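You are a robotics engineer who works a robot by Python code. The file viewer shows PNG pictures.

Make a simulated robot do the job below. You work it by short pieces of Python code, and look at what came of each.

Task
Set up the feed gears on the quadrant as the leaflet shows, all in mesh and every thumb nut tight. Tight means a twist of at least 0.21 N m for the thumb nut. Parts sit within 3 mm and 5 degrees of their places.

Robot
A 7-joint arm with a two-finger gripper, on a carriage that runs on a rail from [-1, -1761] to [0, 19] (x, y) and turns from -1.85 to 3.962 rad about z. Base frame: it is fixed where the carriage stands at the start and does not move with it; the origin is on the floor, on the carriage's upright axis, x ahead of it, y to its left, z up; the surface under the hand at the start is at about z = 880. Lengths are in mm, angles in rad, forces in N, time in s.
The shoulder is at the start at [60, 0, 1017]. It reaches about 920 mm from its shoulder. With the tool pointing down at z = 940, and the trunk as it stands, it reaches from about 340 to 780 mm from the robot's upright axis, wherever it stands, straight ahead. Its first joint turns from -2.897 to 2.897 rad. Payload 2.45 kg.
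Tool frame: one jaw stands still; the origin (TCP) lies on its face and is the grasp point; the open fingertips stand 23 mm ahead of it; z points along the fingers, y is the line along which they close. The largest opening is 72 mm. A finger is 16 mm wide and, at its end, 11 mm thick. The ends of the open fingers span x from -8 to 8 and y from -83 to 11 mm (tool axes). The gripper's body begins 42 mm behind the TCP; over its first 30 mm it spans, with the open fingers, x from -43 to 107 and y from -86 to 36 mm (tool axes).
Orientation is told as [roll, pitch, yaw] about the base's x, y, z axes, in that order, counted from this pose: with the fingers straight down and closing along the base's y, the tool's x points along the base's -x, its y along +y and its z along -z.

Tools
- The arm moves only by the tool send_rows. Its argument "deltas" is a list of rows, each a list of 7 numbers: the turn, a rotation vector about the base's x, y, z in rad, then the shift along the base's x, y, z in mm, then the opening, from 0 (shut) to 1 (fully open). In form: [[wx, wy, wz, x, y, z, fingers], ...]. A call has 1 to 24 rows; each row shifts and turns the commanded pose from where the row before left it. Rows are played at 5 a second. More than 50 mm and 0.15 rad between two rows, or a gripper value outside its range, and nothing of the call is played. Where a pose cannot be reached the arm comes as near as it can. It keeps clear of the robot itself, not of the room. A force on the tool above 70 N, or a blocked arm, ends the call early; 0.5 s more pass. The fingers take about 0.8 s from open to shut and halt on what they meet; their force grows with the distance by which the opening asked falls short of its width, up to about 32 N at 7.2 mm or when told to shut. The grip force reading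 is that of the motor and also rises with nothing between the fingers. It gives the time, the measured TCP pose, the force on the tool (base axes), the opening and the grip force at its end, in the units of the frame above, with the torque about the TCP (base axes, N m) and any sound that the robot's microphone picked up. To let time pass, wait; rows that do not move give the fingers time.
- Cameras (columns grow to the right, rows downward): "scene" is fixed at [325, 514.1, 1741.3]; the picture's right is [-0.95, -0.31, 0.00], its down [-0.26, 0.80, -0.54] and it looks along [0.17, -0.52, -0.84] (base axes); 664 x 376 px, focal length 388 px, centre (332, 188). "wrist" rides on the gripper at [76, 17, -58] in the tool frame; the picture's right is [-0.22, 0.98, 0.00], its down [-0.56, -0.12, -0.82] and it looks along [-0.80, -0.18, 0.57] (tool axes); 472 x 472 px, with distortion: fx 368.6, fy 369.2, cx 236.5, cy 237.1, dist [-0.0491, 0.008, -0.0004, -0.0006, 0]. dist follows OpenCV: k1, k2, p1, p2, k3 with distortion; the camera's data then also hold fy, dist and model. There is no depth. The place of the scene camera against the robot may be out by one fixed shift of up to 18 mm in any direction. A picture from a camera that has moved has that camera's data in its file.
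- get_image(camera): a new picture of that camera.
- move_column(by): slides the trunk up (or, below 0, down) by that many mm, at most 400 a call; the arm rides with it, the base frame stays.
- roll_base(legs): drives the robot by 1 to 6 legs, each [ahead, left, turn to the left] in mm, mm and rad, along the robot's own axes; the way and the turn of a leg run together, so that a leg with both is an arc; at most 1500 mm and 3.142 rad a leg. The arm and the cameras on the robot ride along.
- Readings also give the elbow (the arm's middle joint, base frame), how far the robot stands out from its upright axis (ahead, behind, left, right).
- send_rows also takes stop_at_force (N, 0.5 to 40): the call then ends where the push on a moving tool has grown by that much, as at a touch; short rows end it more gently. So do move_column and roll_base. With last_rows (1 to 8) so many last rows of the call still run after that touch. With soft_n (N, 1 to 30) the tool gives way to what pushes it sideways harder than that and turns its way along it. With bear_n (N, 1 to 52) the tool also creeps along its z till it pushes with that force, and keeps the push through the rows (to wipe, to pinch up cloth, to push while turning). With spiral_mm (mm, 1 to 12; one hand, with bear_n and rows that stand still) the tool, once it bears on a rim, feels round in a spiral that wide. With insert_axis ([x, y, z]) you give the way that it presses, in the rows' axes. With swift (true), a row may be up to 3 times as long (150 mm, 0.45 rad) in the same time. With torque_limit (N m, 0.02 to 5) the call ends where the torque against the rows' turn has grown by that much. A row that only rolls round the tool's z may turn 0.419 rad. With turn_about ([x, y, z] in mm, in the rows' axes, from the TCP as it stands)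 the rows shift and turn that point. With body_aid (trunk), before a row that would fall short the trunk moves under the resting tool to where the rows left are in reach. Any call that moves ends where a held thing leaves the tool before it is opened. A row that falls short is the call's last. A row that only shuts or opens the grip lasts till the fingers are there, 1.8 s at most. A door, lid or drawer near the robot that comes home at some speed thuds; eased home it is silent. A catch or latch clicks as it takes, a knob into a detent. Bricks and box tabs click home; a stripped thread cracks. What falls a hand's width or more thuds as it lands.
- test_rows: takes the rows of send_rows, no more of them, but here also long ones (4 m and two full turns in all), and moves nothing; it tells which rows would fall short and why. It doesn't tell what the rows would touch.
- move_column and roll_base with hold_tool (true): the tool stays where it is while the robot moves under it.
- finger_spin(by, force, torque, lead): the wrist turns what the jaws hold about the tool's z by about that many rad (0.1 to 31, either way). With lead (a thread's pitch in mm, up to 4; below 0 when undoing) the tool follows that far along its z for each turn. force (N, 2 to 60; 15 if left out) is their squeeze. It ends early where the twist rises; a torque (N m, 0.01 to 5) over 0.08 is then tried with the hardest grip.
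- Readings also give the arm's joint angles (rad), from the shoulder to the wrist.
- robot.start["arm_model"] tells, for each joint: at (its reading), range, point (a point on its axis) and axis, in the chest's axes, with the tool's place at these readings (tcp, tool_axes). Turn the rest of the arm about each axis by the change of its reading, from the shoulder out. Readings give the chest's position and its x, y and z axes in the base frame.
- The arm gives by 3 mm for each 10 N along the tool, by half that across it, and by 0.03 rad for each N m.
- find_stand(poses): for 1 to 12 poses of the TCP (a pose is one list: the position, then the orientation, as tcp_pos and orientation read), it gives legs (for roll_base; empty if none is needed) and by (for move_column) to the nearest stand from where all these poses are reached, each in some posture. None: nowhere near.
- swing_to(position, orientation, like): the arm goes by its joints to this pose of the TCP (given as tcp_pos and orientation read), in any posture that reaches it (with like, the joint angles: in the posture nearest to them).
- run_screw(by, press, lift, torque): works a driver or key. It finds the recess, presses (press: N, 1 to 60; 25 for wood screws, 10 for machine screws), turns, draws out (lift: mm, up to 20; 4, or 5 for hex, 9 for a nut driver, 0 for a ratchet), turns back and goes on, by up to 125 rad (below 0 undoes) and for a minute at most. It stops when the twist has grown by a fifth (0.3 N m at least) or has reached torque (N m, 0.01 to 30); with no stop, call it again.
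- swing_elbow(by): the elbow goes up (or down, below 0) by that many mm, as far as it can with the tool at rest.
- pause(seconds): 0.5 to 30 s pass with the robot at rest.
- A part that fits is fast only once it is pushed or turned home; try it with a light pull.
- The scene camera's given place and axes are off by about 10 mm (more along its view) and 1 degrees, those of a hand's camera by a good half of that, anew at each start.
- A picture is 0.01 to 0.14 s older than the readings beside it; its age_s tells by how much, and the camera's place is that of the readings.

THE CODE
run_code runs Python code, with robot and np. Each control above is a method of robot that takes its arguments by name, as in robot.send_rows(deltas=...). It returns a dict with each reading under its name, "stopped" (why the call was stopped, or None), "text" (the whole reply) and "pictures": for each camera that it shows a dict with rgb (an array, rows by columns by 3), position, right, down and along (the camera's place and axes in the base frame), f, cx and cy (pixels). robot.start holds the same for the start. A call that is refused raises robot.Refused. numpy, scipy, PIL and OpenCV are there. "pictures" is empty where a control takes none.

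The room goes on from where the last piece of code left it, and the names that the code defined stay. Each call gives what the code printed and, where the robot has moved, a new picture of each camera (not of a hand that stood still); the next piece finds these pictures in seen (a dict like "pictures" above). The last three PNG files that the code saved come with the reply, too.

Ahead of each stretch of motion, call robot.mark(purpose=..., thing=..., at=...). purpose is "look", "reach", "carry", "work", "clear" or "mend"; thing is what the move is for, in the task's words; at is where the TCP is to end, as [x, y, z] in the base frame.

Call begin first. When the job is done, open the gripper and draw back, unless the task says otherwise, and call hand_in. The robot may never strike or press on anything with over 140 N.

Request:
begin()

```text
The code runs in /workdir/runs/start0.
clock: 0.0
tcp_pos: [477.5, -244.7, 1187.7]
orientation: [0.0, -0.001, 0.0]
contact_force: [0.1, -0.3, 0.3]
ft_torque: [-0.01, 0.02, 0.02]
opening: 72.0
grasp_force: 0.1
joint angles: [0.543, 0.302, 0.014, 1.454, -0.504, 1.658, -1.028]
elbow: [193.7, -79.5, 1394.4]
trunk travel left (down, up): [-500.0, 90.0]
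robot x, y, heading: [-4.3, 2.0, -0.001]
stands out: [540.0, 228.0, 229.0, 1971.0]
chest position: [0.5, -0.5, 1016.5]
chest axes: [[1.0, 0.0, 0.0], [0.0, 1.0, 0.0], [0.0, 0.0, 1.0]]
at 0 s; pictures: scene, wrist
```

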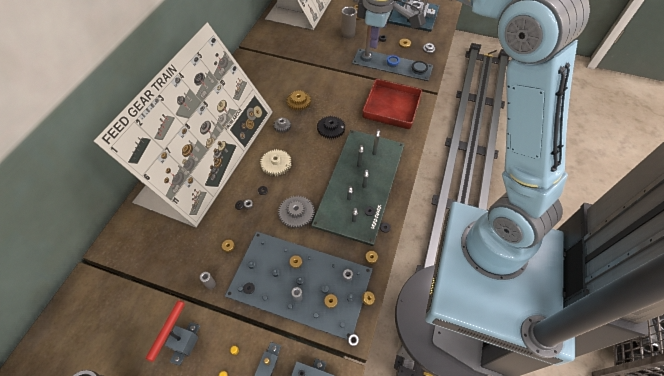

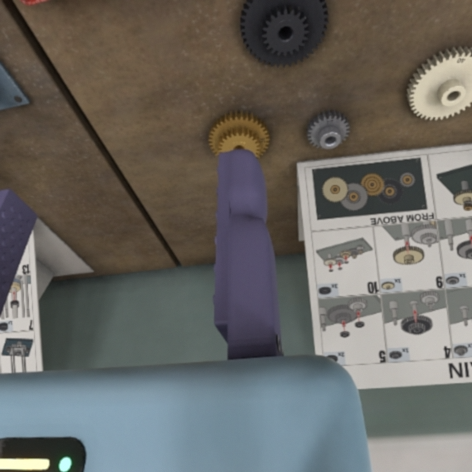

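```python
from PIL import Image
import cv2, os
print(os.getcwd())
print(robot.start.keys())
for k,v in robot.start.items():
    if k not in('pictures','text'): print(k, v)
for n,p in robot.start['pictures'].items():
    print(n,{k:(v if k!='rgb' else v.shape) for k,v in p.items()})
def up(img,box,s,name):
    x0,y0,x1,y1=box
    im=Image.fromarray(img[y0:y1,x0:x1]).resize(((x1-x0)*s,(y1-y0)*s),Image.LANCZOS); im.save(name)
sc=robot.start['pictures']['scene']['rgb']
up(sc,(85,15,285,235),5,'leaf.png')
up(sc,(190,70,440,365),4,'work.png')
up(robot.start['pictures']['wrist']['rgb'][::-1,::-1],(0,0,472,472),2,'w.png')
```

```text
/workdir/runs/start0
dict_keys(['stopped', 'text', 'clock', 'tcp_pos', 'orientation', 'contact_force', 'ft_torque', 'opening', 'grasp_force', 'joint angles', 'elbow', 'trunk travel left (down, up)', 'robot x, y, heading', 'stands out', 'chest position', 'chest axes', 'pictures', 'arm_model'])
stopped None
clock 0.0
tcp_pos [477.5, -244.7, 1187.7]
orientation [0.0, -0.001, 0.0]
contact_force [0.1, -0.3, 0.3]
ft_torque [-0.01, 0.02, 0.02]
opening 72.0
grasp_force 0.1
joint angles [0.543, 0.302, 0.014, 1.454, -0.504, 1.658, -1.028]
elbow [193.7, -79.5, 1394.4]
trunk travel left (down, up) [-500.0, 90.0]
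robot x, y, heading [-4.3, 2.0, -0.001]
stands out [540.0, 228.0, 229.0, 1971.0]
chest position [0.5, -0.5, 1016.5]
chest axes [[1.0, 0.0, 0.0], [0.0, 1.0, 0.0], [0.0, 0.0, 1.0]]
arm_model {'at': [0.54227, 0.30229, 0.01449, 1.45438, -0.50405, 1.65806, -1.0273], 'range': [[-2.86234, 2.86234], [-1.46608, 2.05949], [-2.56563, 2.56563], [0.03491, 2.56563], [-2.86234, 2.86234], [-2.86234, 2.86234], [-3.00197, 3.00197]], 'point': [[60.0, 0.0, -168.4], [60.0, 0.0, 0.0], [91.0, -18.7, 116.2], [195.1, -80.7, 376.1], [289.2, -135.8, 394.6], [476.3, -244.8, 353.8], [476.3, -244.8, 283.8]], 'axis': [[0.0, 0.0, -1.0], [0.5161, 0.8565, 0.0], [0.2549, -0.1536, 0.9547], [0.5043, 0.8635, 0.0043], [0.8491, -0.4949, -0.1847], [0.7412, 0.4477, -0.5002], [0.0, -0.0002, -1.0]], 'slides': [False, False, False, False, False, False, False], 'tcp': [476.3, -244.9, 172.2], 'tool_axes': [[-1.0, 0.0, 0.0], [0.0, 1.0, -0.0002], [0.0, -0.0002, -1.0]]}
scene {'position': array([ 325. ,  514.1, 1741.3]), 'right': array([-0.952, -0.306,  0.   ]), 'down': array([-0.2569,  0.7994, -0.5431]), 'along': array([ 0.1662, -0.517 , -0.8397]), 'f': 387.5, 'cx': 332.0, 'cy': 188.0, 'age_s': 0.12, 'rgb': (376, 664, 3)}
wrist {'position': array([ 401.1, -228.9, 1247.3]), 'right': array([ 2.165e-01,  9.762e-01, -5.000e-04]), 'down': array([ 0.5604, -0.1238,  0.8189]), 'along': array([ 0.7995, -0.1777, -0.5739]), 'f': 368.6, 'cx': 236.5, 'cy': 237.1, 'fy': 369.2, 'dist': array([-0.0491,  0.008 , -0.0004, -0.0006,  0.    ]), 'model': 'radial', 'age_s': 0.102, 'rgb': (472, 472, 3)}
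at 0 s; pictures: leaf.png, work.png, w.png
```

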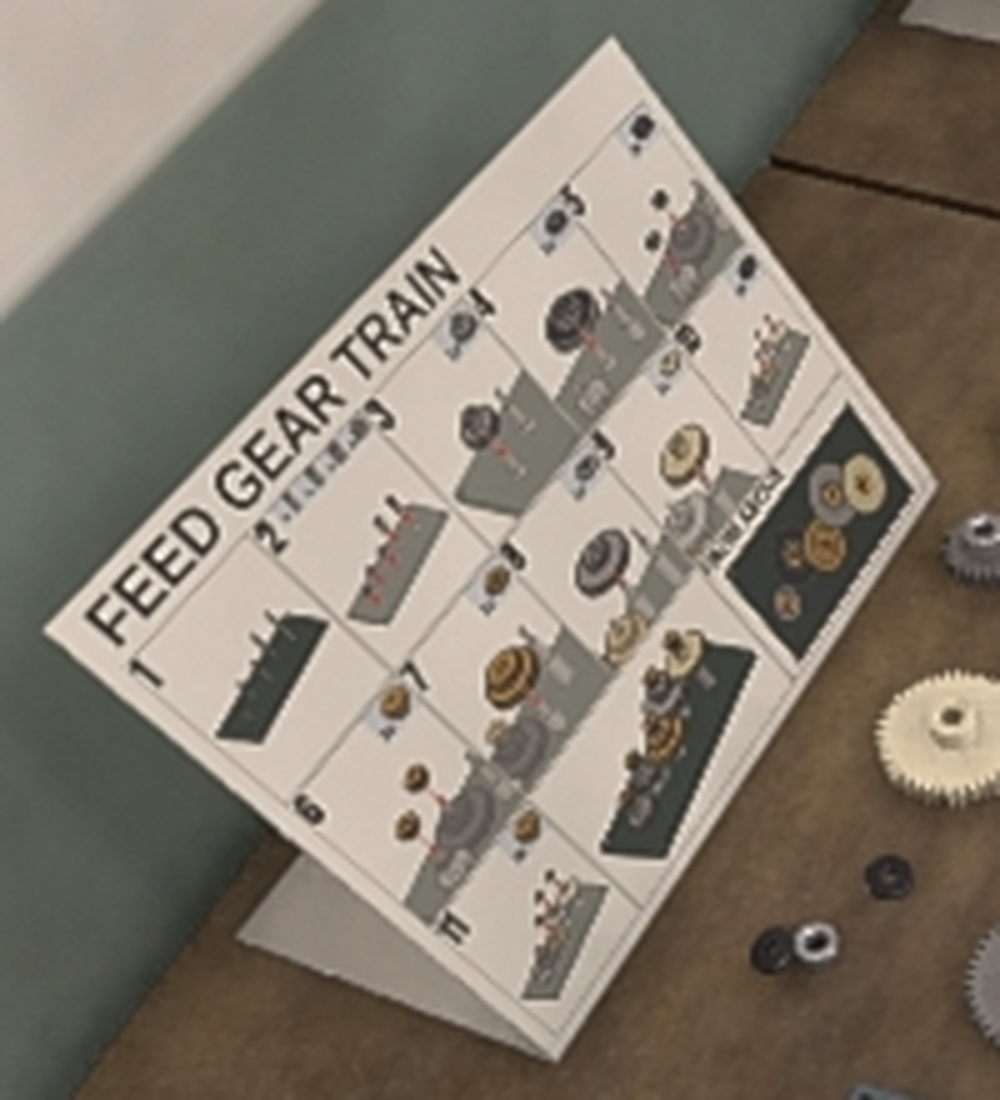

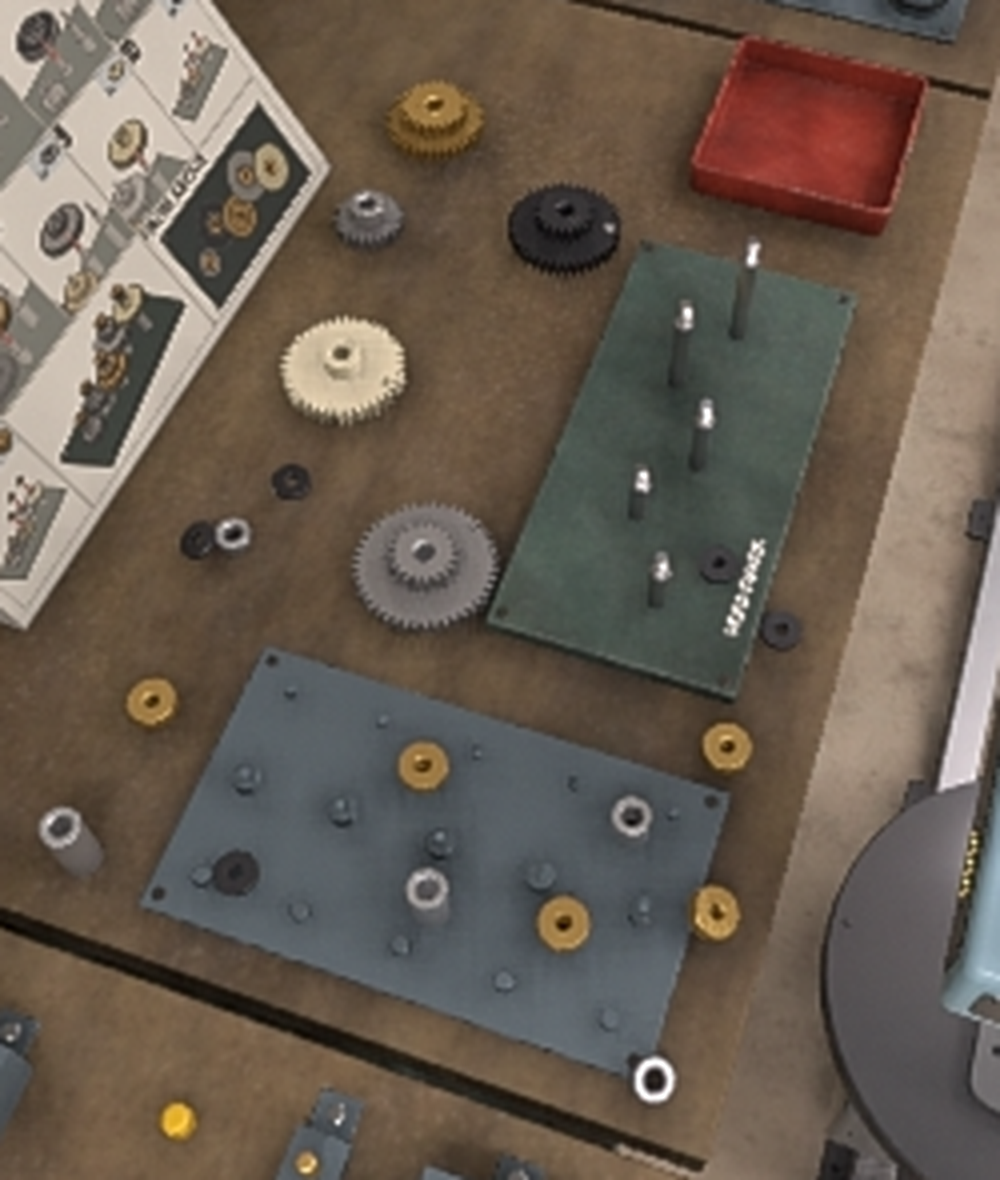

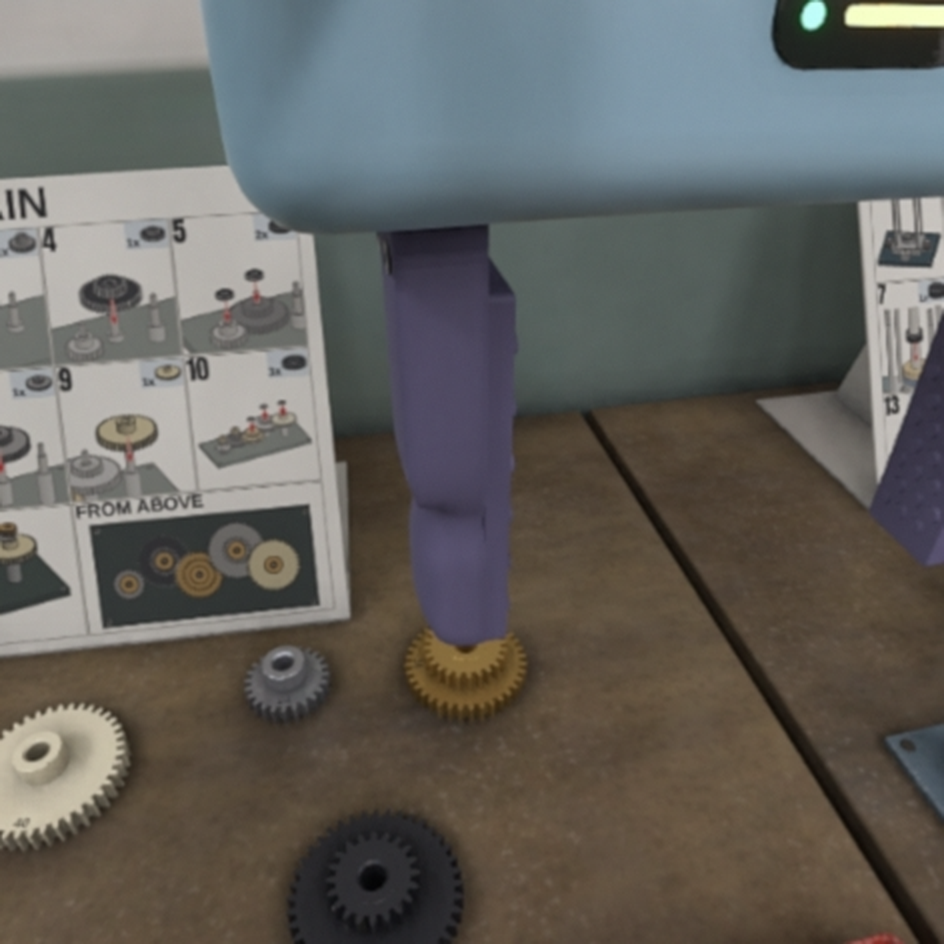

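```python
from scipy.spatial.transform import Rotation as Rot
def ray(p,u,v):
    fy=p.get('fy',p['f'])
    if 'dist' in p:
        K=np.array([[p['f'],0,p['cx']],[0,fy,p['cy']],[0,0,1]])
        x,y=cv2.undistortPoints(np.array([[[u,v]]],float),K,np.array(p['dist'],float))[0,0]
    else:
        x,y=(u-p['cx'])/p['f'],(v-p['cy'])/fy
    d=np.array(p['along'])+x*np.array(p['right'])+y*np.array(p['down'])
    return np.array(p['position'],float),d/np.linalg.norm(d)
def onz(p,u,v,z):
    o,d=ray(p,u,v); return o+d*(z-o[2])/d[2]
def proj(p,X):
    X=np.atleast_2d(np.array(X,float))-p['position']
    c=np.stack([X@p['right'],X@p['down'],X@p['along']],1)
    x,y=c[:,0]/c[:,2],c[:,1]/c[:,2]
    if 'dist' in p:
        k1,k2,p1,p2,k3=p['dist']; r2=x*x+y*y; s=1+k1*r2+k2*r2*r2+k3*r2**3
        x,y=x*s+2*p1*x*y+p2*(r2+2*x*x), y*s+p1*(r2+2*y*y)+2*p2*x*y
    return np.stack([p['f']*x+p['cx'],p.get('fy',p['f'])*y+p['cy']],1)
def tri(obs):
    A=np.zeros((3,3));b=np.zeros(3)
    rs=[ray(*o) for o in obs]
    for o,d in rs:
        M=np.eye(3)-np.outer(d,d);A+=M;b+=M@o
    X=np.linalg.solve(A,b)
    return X,[round(float(np.linalg.norm(np.cross(X-o,d))),2) for o,d in rs]
S0=robot.start['pictures']['scene'];W0=robot.start['pictures']['wrist']
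def sw(x,y): return (190+x/4-.375,70+y/4-.375)
pts={'brass gear':(435,105,905),'small grey':(367,203,900),'black':(565,210,905),'cream':(342,353,900),'grey':(423,552,905),
'washer a':(291,482,883),'washer b':(198,540,883),'sp a':(233,533,895),'nut a':(152,702,890),'sp long':(62,826,930),'washer c':(235,872,890),
'nut b':(423,765,895),'sp b':(427,888,920),'nut c':(563,923,895),'sp c':(631,816,900),'nut d':(715,912,890),'nut e':(727,746,890),'sp d':(654,1079,890),
'washer d':(717,563,890),'washer e':(781,631,883),'stud1':(655,603,888),'stud2':(636,516,888),'stud3':(697,467,888),'stud4':(676,385,888),'stud5':(738,336,888),
'q1':(488,622,888),'q2':(735,695,888),'q3':(857,295,888),'q4':(643,241,888),'b1':(268,648,886),'b2':(730,793,886),'b3':(143,905,886),'edge1':(705,1160,880),'edge2':(990,90,880)}
for k,(x,y,z) in pts.items(): print(k,onz(S0,*sw(x,y),z).round(0))
for x,y in [(556,1060),(938,485)]: print('leaf bottom',onz(S0,85+x/5,15+y/5,880).round())
print(tri([(S0,85+938/5,15+485/5),(W0,471-350/2,471-617/2)]))
print(tri([(S0,*sw(367,203)),(W0,471-284/2,471-663/2)]))
print(tri([(S0,*sw(565,210)),(W0,471-373/2,471-877/2)]))
print(tri([(S0,*sw(342,353)),(W0,471-37/2,471-752/2)]))
```

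```text
brass gear [ 690. -287.  905.]
small grey [ 704. -182.  900.]
black [ 563. -215.  905.]
cream [669. -49. 900.]
grey [560.  82. 905.]
washer a [667.  48. 883.]
washer b [706. 107. 883.]
sp a [682. 101. 895.]
nut a [681. 221. 890.]
sp long [678. 316. 930.]
washer c [591. 301. 890.]
nut b [512. 211. 895.]
sp b [479. 285. 920.]
nut c [406. 273. 895.]
sp c [388. 205. 900.]
nut d [329. 240. 890.]
nut e [347. 143. 890.]
sp d [336. 335. 890.]
washer d [384.  25. 890.]
washer e [335.  56. 883.]
stud1 [414.  64. 888.]
stud2 [443.   7. 888.]
stud3 [416. -42. 888.]
stud4 [ 447. -102.  888.]
stud5 [ 417. -156.  888.]
q1 [508. 108. 888.]
q2 [351. 109. 888.]
q3 [ 346. -217.  888.]
q4 [ 505. -219.  888.]
b1 [631. 165. 886.]
b2 [338. 169. 886.]
b3 [633. 333. 886.]
edge1 [300. 363. 880.]
edge2 [ 290. -460.  880.]
leaf bottom [781. 197. 880.]
leaf bottom [ 751. -222.  880.]
(array([ 753.90396886, -224.90816878,  880.66048539]), [3.41, 3.41])
(array([ 706.05660902, -183.6389723 ,  900.98086298]), [2.71, 2.71])
(array([ 568.05711551, -220.9852154 ,  901.44775105]), [4.11, 4.11])
(array([672.11574233, -51.61201857, 899.6106546 ]), [3.07, 3.07])
at 0 s; pictures: none, as the robot has not moved
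```

```python
BL=np.array([781,197,880.]);BR=np.array([752,-223,880.])
e=(BR-BL)/np.linalg.norm(BR-BL)
def topc(u,v,B):
    o,d=ray(S0,u,v); t=((B-o)@e)/(d@e); return o+t*d
TL=topc(85+45/5,15+630/5,BL);TR=topc(85+612/5,15+37/5,BR)
print(TL,TR,np.linalg.norm(TL-BL),np.linalg.norm(TR-BR))
R0=np.diag([-1.,1,-1])
def Rof(ori): return Rot.from_euler('xyz',ori).as_matrix()@R0
Rt=Rof(robot.start['orientation'])
print('cam in tool',Rt.T@(W0['position']-robot.start['tcp_pos']),[ (Rt.T@W0[k]).round(4) for k in('right','down','along')])
for tgt in ([680,-10,1150],[700,0,1140],[335,45,903],[329,240,905],[706,107,903],[678,316,930],[690,-287,910]):
    d=np.array(tgt)-robot.start['tcp_pos']
    r=robot.test_rows(deltas=[[0,0,0,*d,1]]); print(tgt,r['text'])
```

```text
[ 925.43337412  187.02721941 1147.19632989] [ 897.05739754 -233.01586793 1144.18057446] 303.8985597484002 301.55155796719976
cam in tool [ 76.34036181  15.8        -59.67637019] [array([-2.165e-01,  9.762e-01,  7.000e-04]), array([-0.5612, -0.1238, -0.8183]), array([-0.7989, -0.1777,  0.5747])]
[680, -10, 1150] every row is in reach
[700, 0, 1140] every row is in reach
[335, 45, 903] would fall short: row 1 (row 1: joint 4 at its end (1 is at the shoulder); short by 13.0 mm and 0.0 rad; the last pose is in reach with the trunk moved by -50.0 mm; with body_aid the robot looks for a place from which the rows are in reach)
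[329, 240, 905] every row is in reach
[706, 107, 903] every row is in reach
[678, 316, 930] every row is in reach
[690, -287, 910] every row is in reach
at 0 s; pictures: scene, wrist
```

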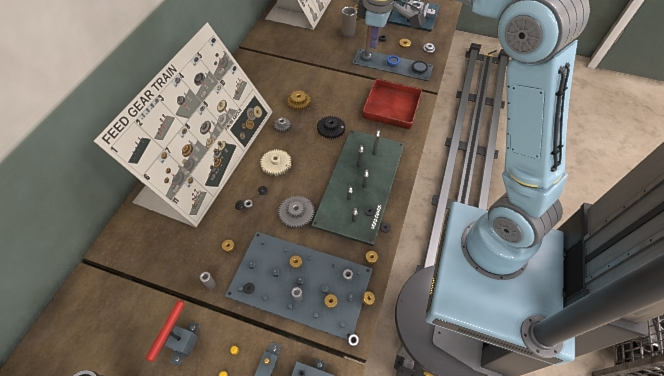

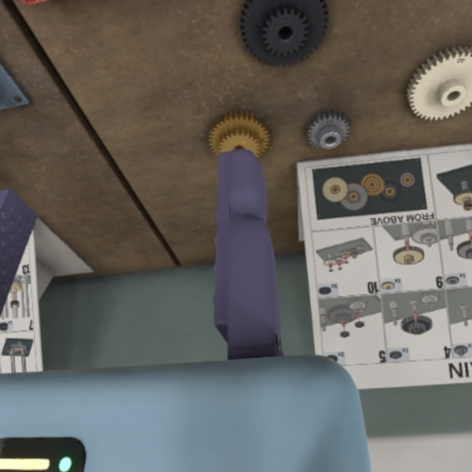

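```python
import pickle, time
PICS=[]  # (name, pic, tcp_pos, orientation, opening)
PICS.append(dict(name='start',pic=W0,pos=np.array(robot.start['tcp_pos']),ori=np.array(robot.start['orientation']),op=72.))
ST=dict(pos=np.array(robot.start['tcp_pos'],float),R=Rof([0,0,0]),f=1.0,last=robot.start)
def brief(r):
    print({k:r.get(k) for k in('stopped','clock','tcp_pos','orientation','contact_force','ft_torque','opening','grasp_force')})
def line_rows(p0,R_0,f0,p1,R_1,f1,step=40,astep=0.13,ease=True):
    d=np.array(p1,float)-p0; w=Rot.from_matrix(R_1@R_0.T).as_rotvec()
    n=max(1,int(np.ceil(max(np.linalg.norm(d)/step,np.linalg.norm(w)/astep))))
    if ease and n>2:
        wt=np.ones(n+1); wt[0]=wt[-1]=.5; wt/=wt.sum()
    else: wt=np.ones(n)/n
    cs=np.cumsum(wt)
    return [[*(w*a),*(d*a),float(np.clip(f0+(f1-f0)*c,0,1))] for a,c in zip(wt,cs)]
tgt=np.array([665,10,1150.])
robot.mark(purpose='look',thing='leaflet',at=tgt.tolist())
r=robot.send_rows(deltas=line_rows(ST['pos'],ST['R'],1,tgt,ST['R'],1))
print(r['text']); print(r.keys(), r['pictures'].keys())
g=robot.get_image(camera='wrist'); print(g.keys()); print(g['text'])
```

```text
clock: 2.3
tcp_pos: [663.1, 9.2, 1151.3]
orientation: [-0.002, -0.001, 0.0]
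contact_force: [-0.2, -0.5, -0.9]
ft_torque: [0.01, 0.04, 0.02]
opening: 72.0
grasp_force: 0.1
joint angles: [0.028, 0.654, 0.096, 0.983, -0.632, 1.82, -0.52]
elbow: [335.2, -2.8, 1316.6]
joints allow a turn about the tool's z of: [4.887, -2.618]
trunk travel left (down, up): [-500.0, 90.0]
robot x, y, heading: [-4.3, 2.0, -0.001]
stands out: [724.0, 228.0, 229.0, 1971.0]
chest position: [0.4, -0.6, 1016.5]
chest axes: [[1.0, 0.0, 0.0001], [0.0, 1.0, 0.0001], [-0.0001, -0.0001, 1.0]]
dict_keys(['stopped', 'text', 'clock', 'tcp_pos', 'orientation', 'contact_force', 'ft_torque', 'opening', 'grasp_force', 'joint angles', 'elbow', "joints allow a turn about the tool's z of", 'trunk travel left (down, up)', 'robot x, y, heading', 'stands out', 'chest position', 'chest axes', 'pictures']) dict_keys([])
dict_keys(['stopped', 'text', 'taken', 'pictures'])
taken
at 2 s; pictures: scene, wrist
```

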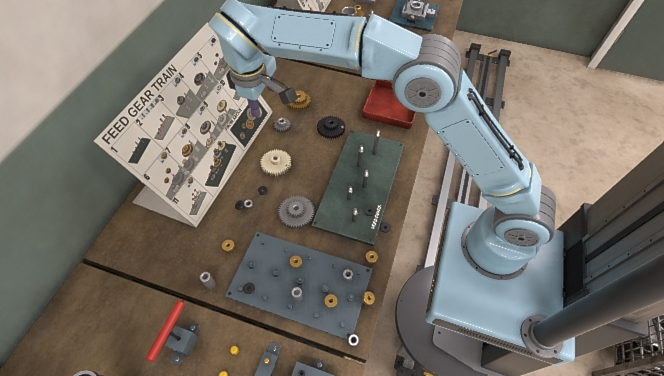

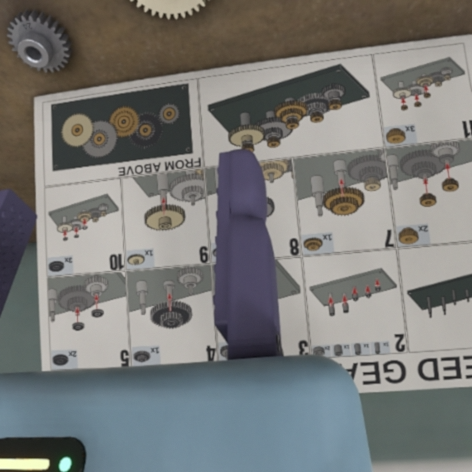

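```python
def snap(name,n=4,cam='wrist',r=None):
    ps=[robot.get_image(camera=cam)['pictures'][cam] for i in range(n)]
    p=dict(ps[-1]); p['rgb']=np.mean([q['rgb'].astype(float) for q in ps],0).round().astype(np.uint8)
    r=r or ST['last']
    e=dict(name=name,pic=p,pos=np.array(r['tcp_pos']),ori=np.array(r['orientation']),op=r['opening'])
    if cam=='wrist': PICS.append(e)
    return p
ST['last']=r; ST['pos']=tgt.copy()
W1=snap('leaf',6)
print({k:v for k,v in W1.items() if k!='rgb'})
u=W1['rgb'][::-1,::-1].copy()
up(u,(0,100,200,230),6,'a.png')
up(u,(0,200,280,440),4,'b.png')
up(u,(240,90,450,390),4,'c.png')
```

```text
{'position': array([ 587.2,   27.5, 1209.5]), 'right': array([2.175e-01, 9.761e-01, 1.000e-04]), 'down': array([ 0.5603, -0.125 ,  0.8188]), 'along': array([ 0.7992, -0.178 , -0.5741]), 'f': 368.6, 'cx': 236.5, 'cy': 237.1, 'fy': 369.2, 'dist': array([-0.0491,  0.008 , -0.0004, -0.0006,  0.    ]), 'model': 'radial', 'age_s': 0.094}
at 2 s; pictures: a.png, b.png, c.png
```

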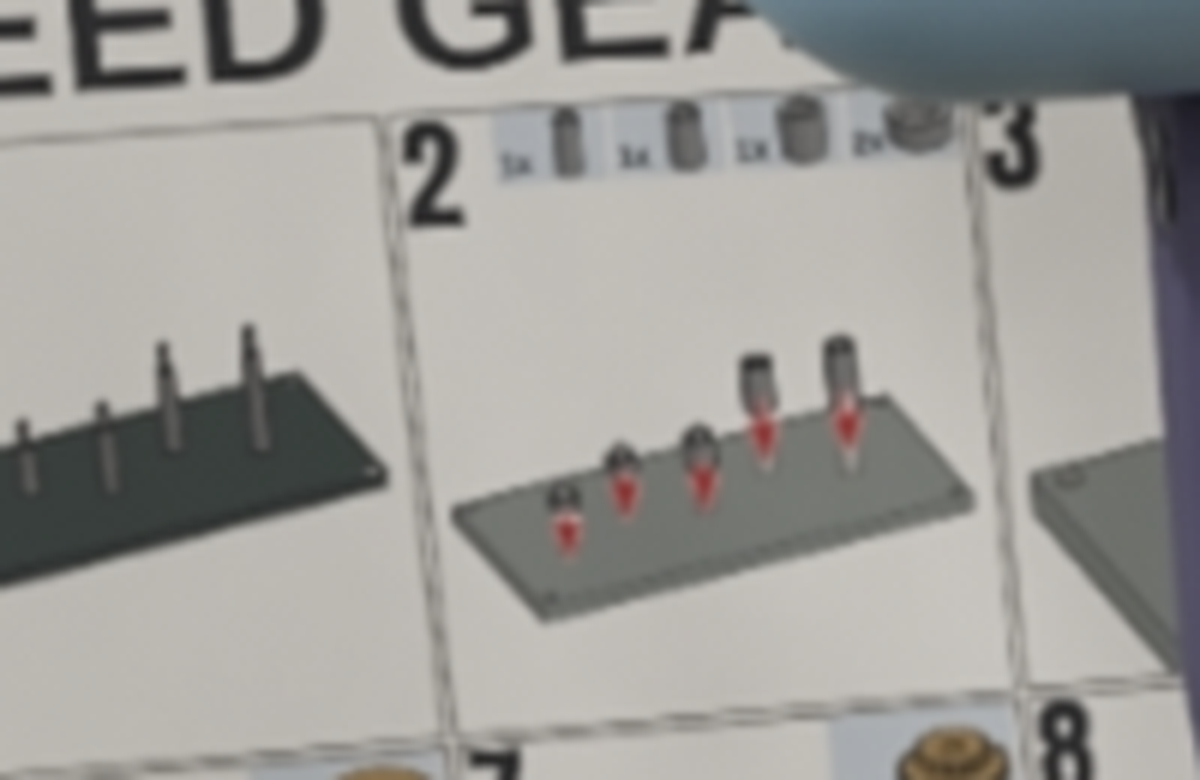

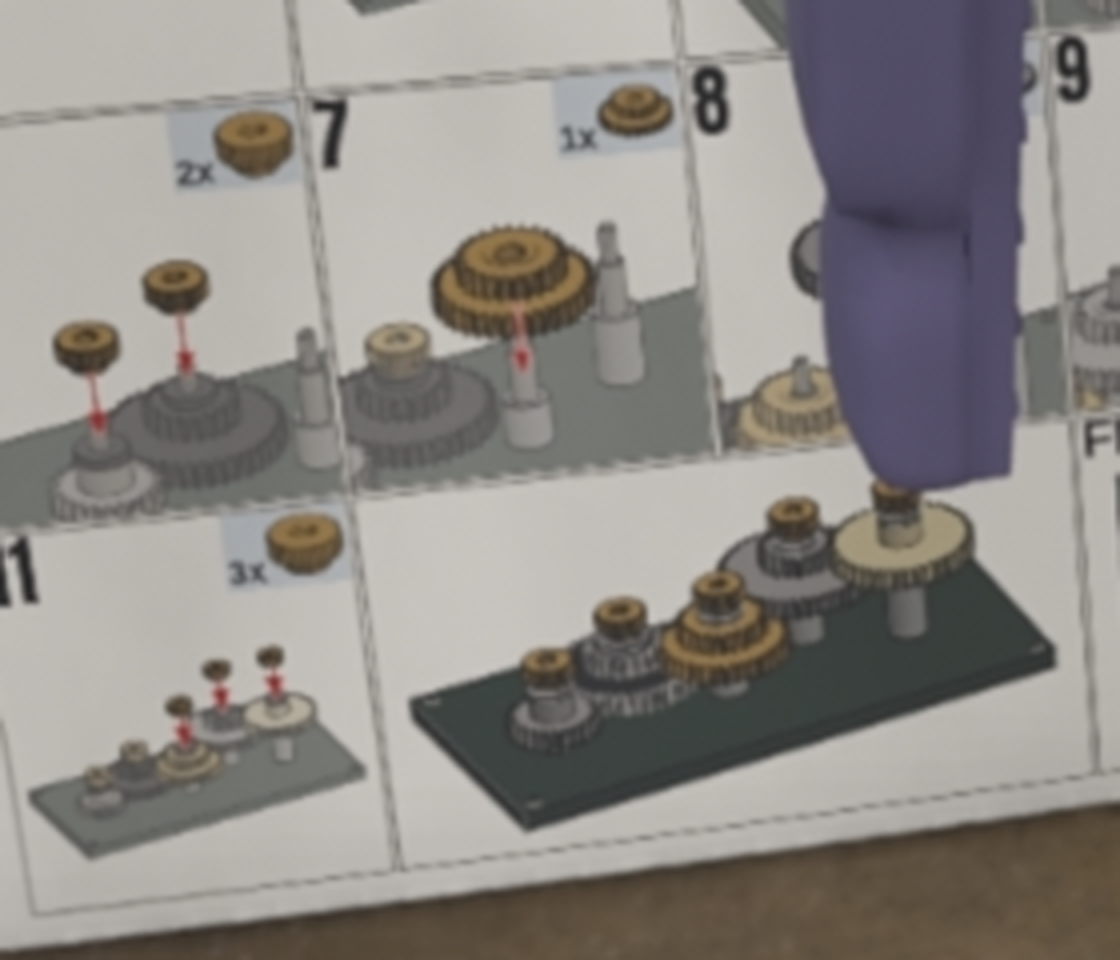

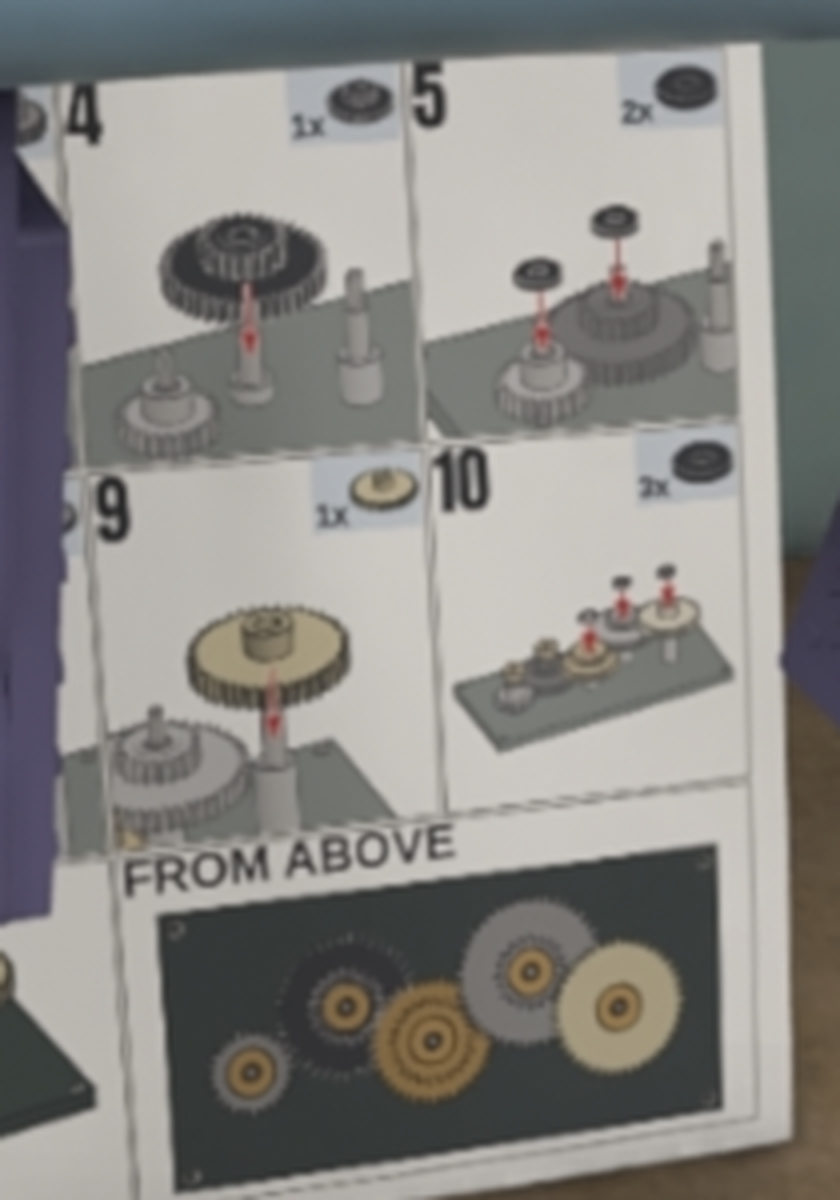

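```python
def Ryaw(y): return Rof([0,0,y])
LOG=[]
def send(rows,**kw):
    rows=[[float(v) for v in row] for row in rows]
    r=robot.send_rows(deltas=rows,**kw)
    for row in rows:
        ST['pos']=ST['pos']+np.array(row[3:6]); ST['R']=Rot.from_rotvec(row[:3]).as_matrix()@ST['R']; ST['f']=row[6]
    ST['last']=r; LOG.append((ST['pos'].copy(),r))
    return r
def go(p,yaw=None,f=None,step=40,**kw):
    R1=ST['R'] if yaw is None else Ryaw(yaw)
    f=ST['f'] if f is None else f
    return send(line_rows(ST['pos'],ST['R'],ST['f'],p,R1,f,step),**kw)
robot.mark(purpose='reach',thing='short spacer',at=[397,205,905])
r=go([540,215,1090],-0.8); brief(r)
W2=snap('w2')
print(W2['position'], r['joint angles'], r["joints allow a turn about the tool's z of"])
up(W2['rgb'][::-1,::-1].copy(),(0,0,472,472),2,'a.png')
```

```text
{'stopped': None, 'clock': 4.4, 'tcp_pos': [538.1, 214.8, 1090.3], 'orientation': [-0.001, -0.006, -0.801], 'contact_force': [0.0, -0.5, -0.7], 'ft_torque': [-0.02, -0.01, 0.01], 'opening': 72.0, 'grasp_force': 0.1}
[ 496.4  281.4 1149.9] [-0.431, 0.449, -0.01, 1.529, -0.391, 1.375, 0.834] [4.014, -4.189]
at 4 s; pictures: scene, wrist, a.png
```

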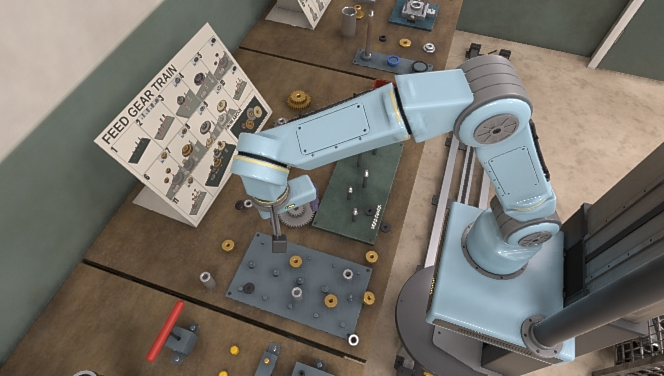

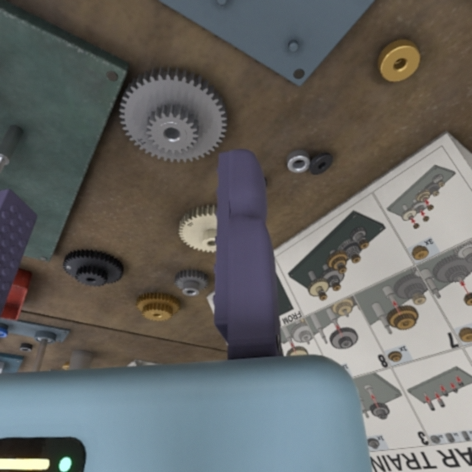

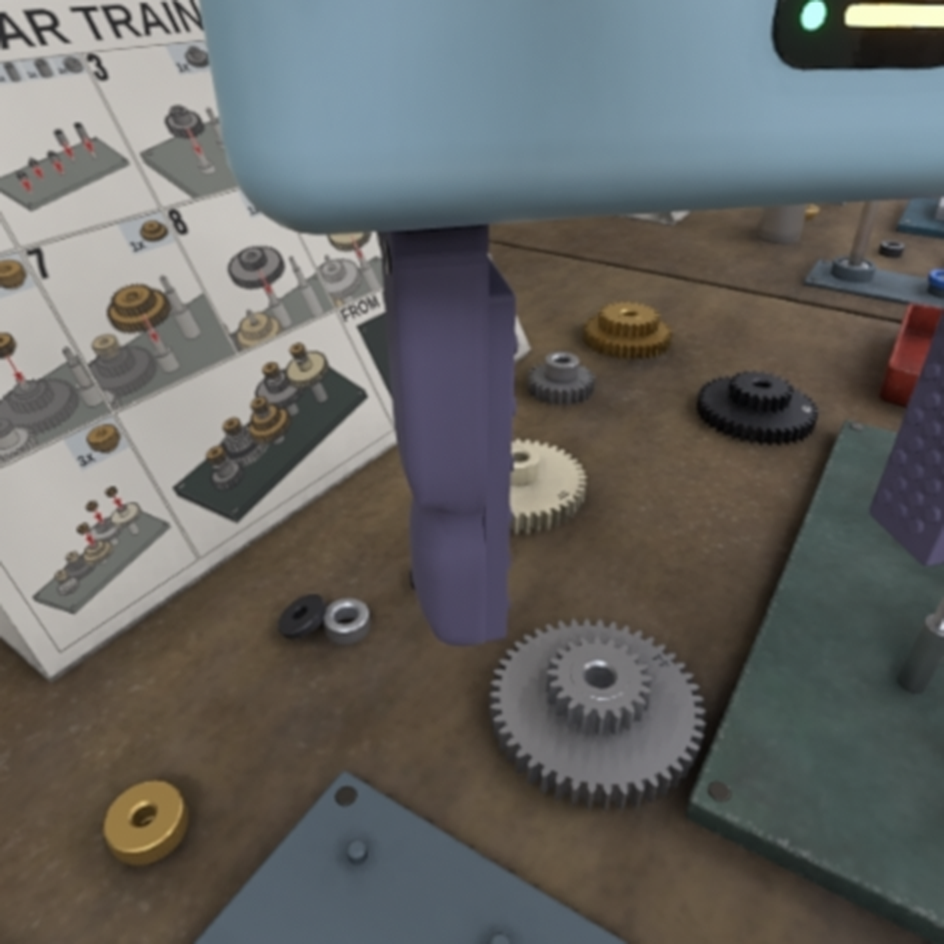

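```python
def upr(p,box,s,name):
    # box in raw pixel coords; shown upright (rotated 180)
    x0,y0,x1,y1=box
    im=Image.fromarray(p['rgb'][y0:y1,x0:x1][::-1,::-1].copy()).resize(((x1-x0)*s,(y1-y0)*s),Image.BICUBIC); im.save(name)
upr(W2,(270,130,350,195),12,'a.png')
up(S0['rgb'],(225,180,275,220),18,'b.png')
up(S0['rgb'],(190,240,385,355),6,'c.png')
```

```text
at 4 s; pictures: a.png, b.png, c.png
```

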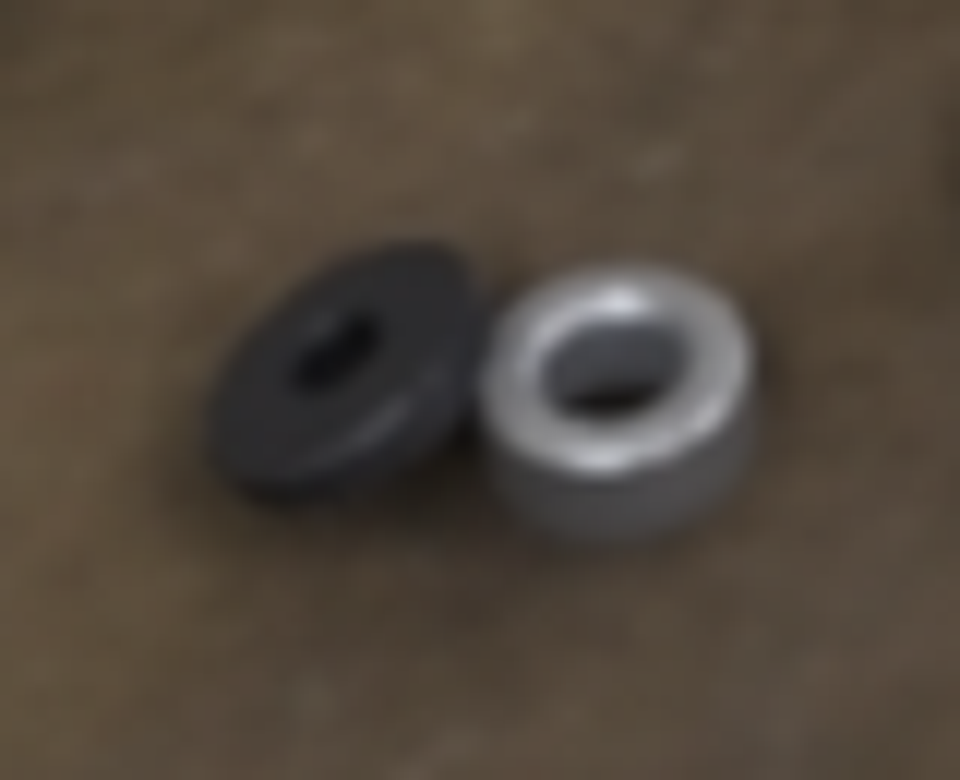

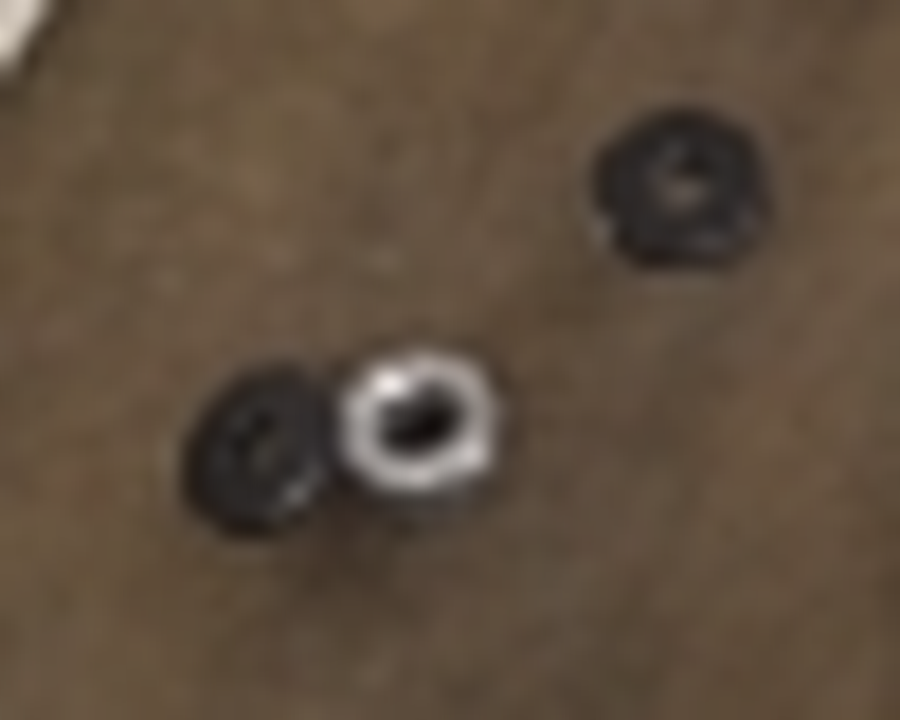

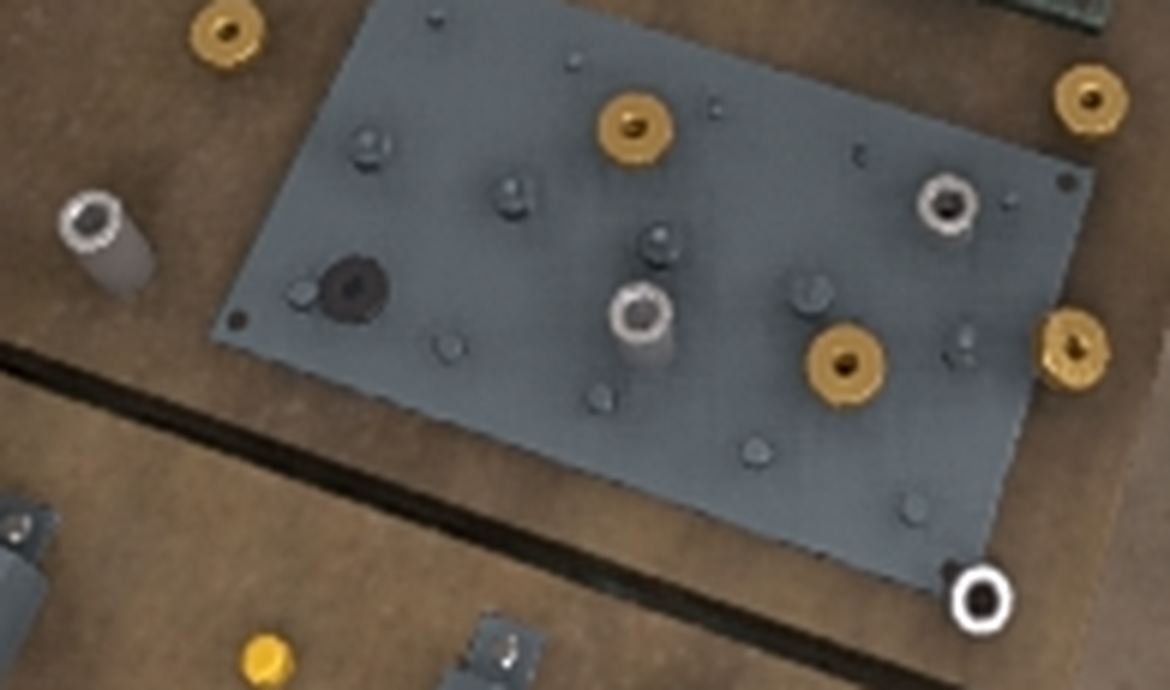

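```python
robot.mark(purpose='reach',thing='spacer on the blue plate',at=[397,205,925])
r=go([440,215,1030],-1.35); brief(r)
W3=snap('w3')
print(W3['position'], r['joint angles'])
upr(W3,(0,0,472,472),2,'a.png')
```

```text
{'stopped': None, 'clock': 6.1, 'tcp_pos': [437.9, 213.5, 1031.7], 'orientation': [0.001, 0.003, -1.348], 'contact_force': [-1.5, 0.1, -0.3], 'ft_torque': [-0.01, 0.01, 0.0], 'opening': 72.0, 'grasp_force': 0.1}
[ 437.3  291.4 1090.8] [-0.602, 0.314, -0.106, 1.951, -0.23, 1.026, 1.548]
at 6 s; pictures: scene, wrist, a.png
```

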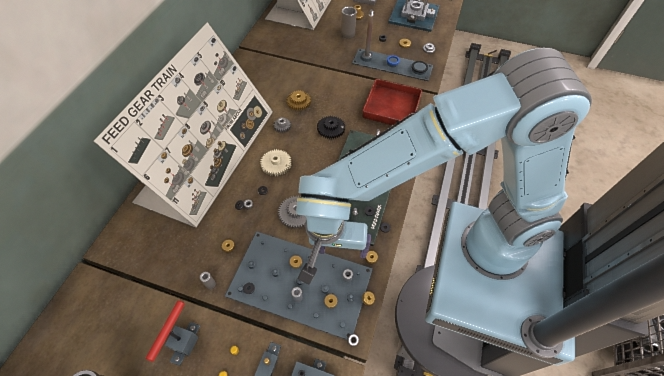

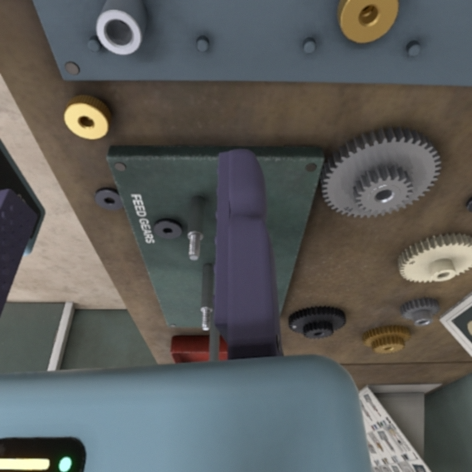

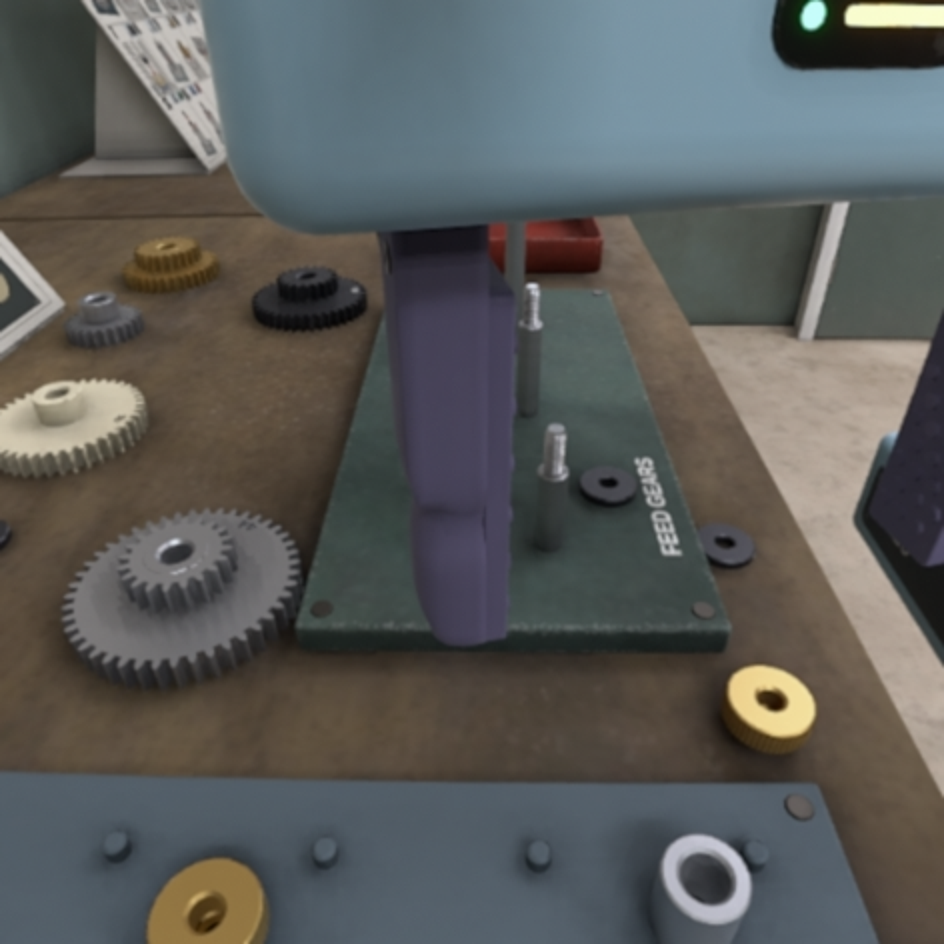

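```python
r=robot.pause(seconds=0.5); brief(r); print(r['joint angles'])
p=robot.get_image(camera='wrist')['pictures']['wrist']; print(p['position'],W3['position'],p['along'],W3['along'])
def camR(p): return np.stack([p['right'],p['down'],p['along']],1)
for e in PICS+[dict(name='rest',pic=p,pos=np.array(r['tcp_pos']),ori=np.array(r['orientation']))]:
    Rt=Rof(e['ori']); print(e['name'],(Rt.T@(e['pic']['position']-e['pos'])).round(2),Rot.from_matrix(Rt.T@camR(e['pic'])).as_rotvec().round(4))
print(cv2.__version__)
```

```text
{'stopped': None, 'clock': 6.6, 'tcp_pos': [438.2, 213.2, 1031.5], 'orientation': [-0.001, 0.003, -1.346], 'contact_force': [0.5, -0.4, 0.0], 'ft_torque': [0.03, -0.01, 0.0], 'opening': 72.0, 'grasp_force': 0.0}
[-0.6, 0.316, -0.106, 1.951, -0.23, 1.026, 1.545]
[ 437.5  291.1 1090.7] [ 437.3  291.4 1090.8] [ 0.0026 -0.8191 -0.5737] [ 0.0018 -0.8191 -0.5737]
start [ 76.34  15.8  -59.68] [-0.681  -0.8498  1.634 ]
leaf [ 75.84  18.18 -58.31] [-0.6825 -0.8482  1.6363]
w2 [ 76.49  16.35 -60.08] [-0.6808 -0.852   1.6334]
w3 [ 76.28  16.69 -58.85] [-0.6831 -0.8547  1.6339]
rest [ 76.27  16.62 -58.99] [-0.6835 -0.8539  1.6348]
4.12.0
at 7 s; pictures: scene, wrist
```

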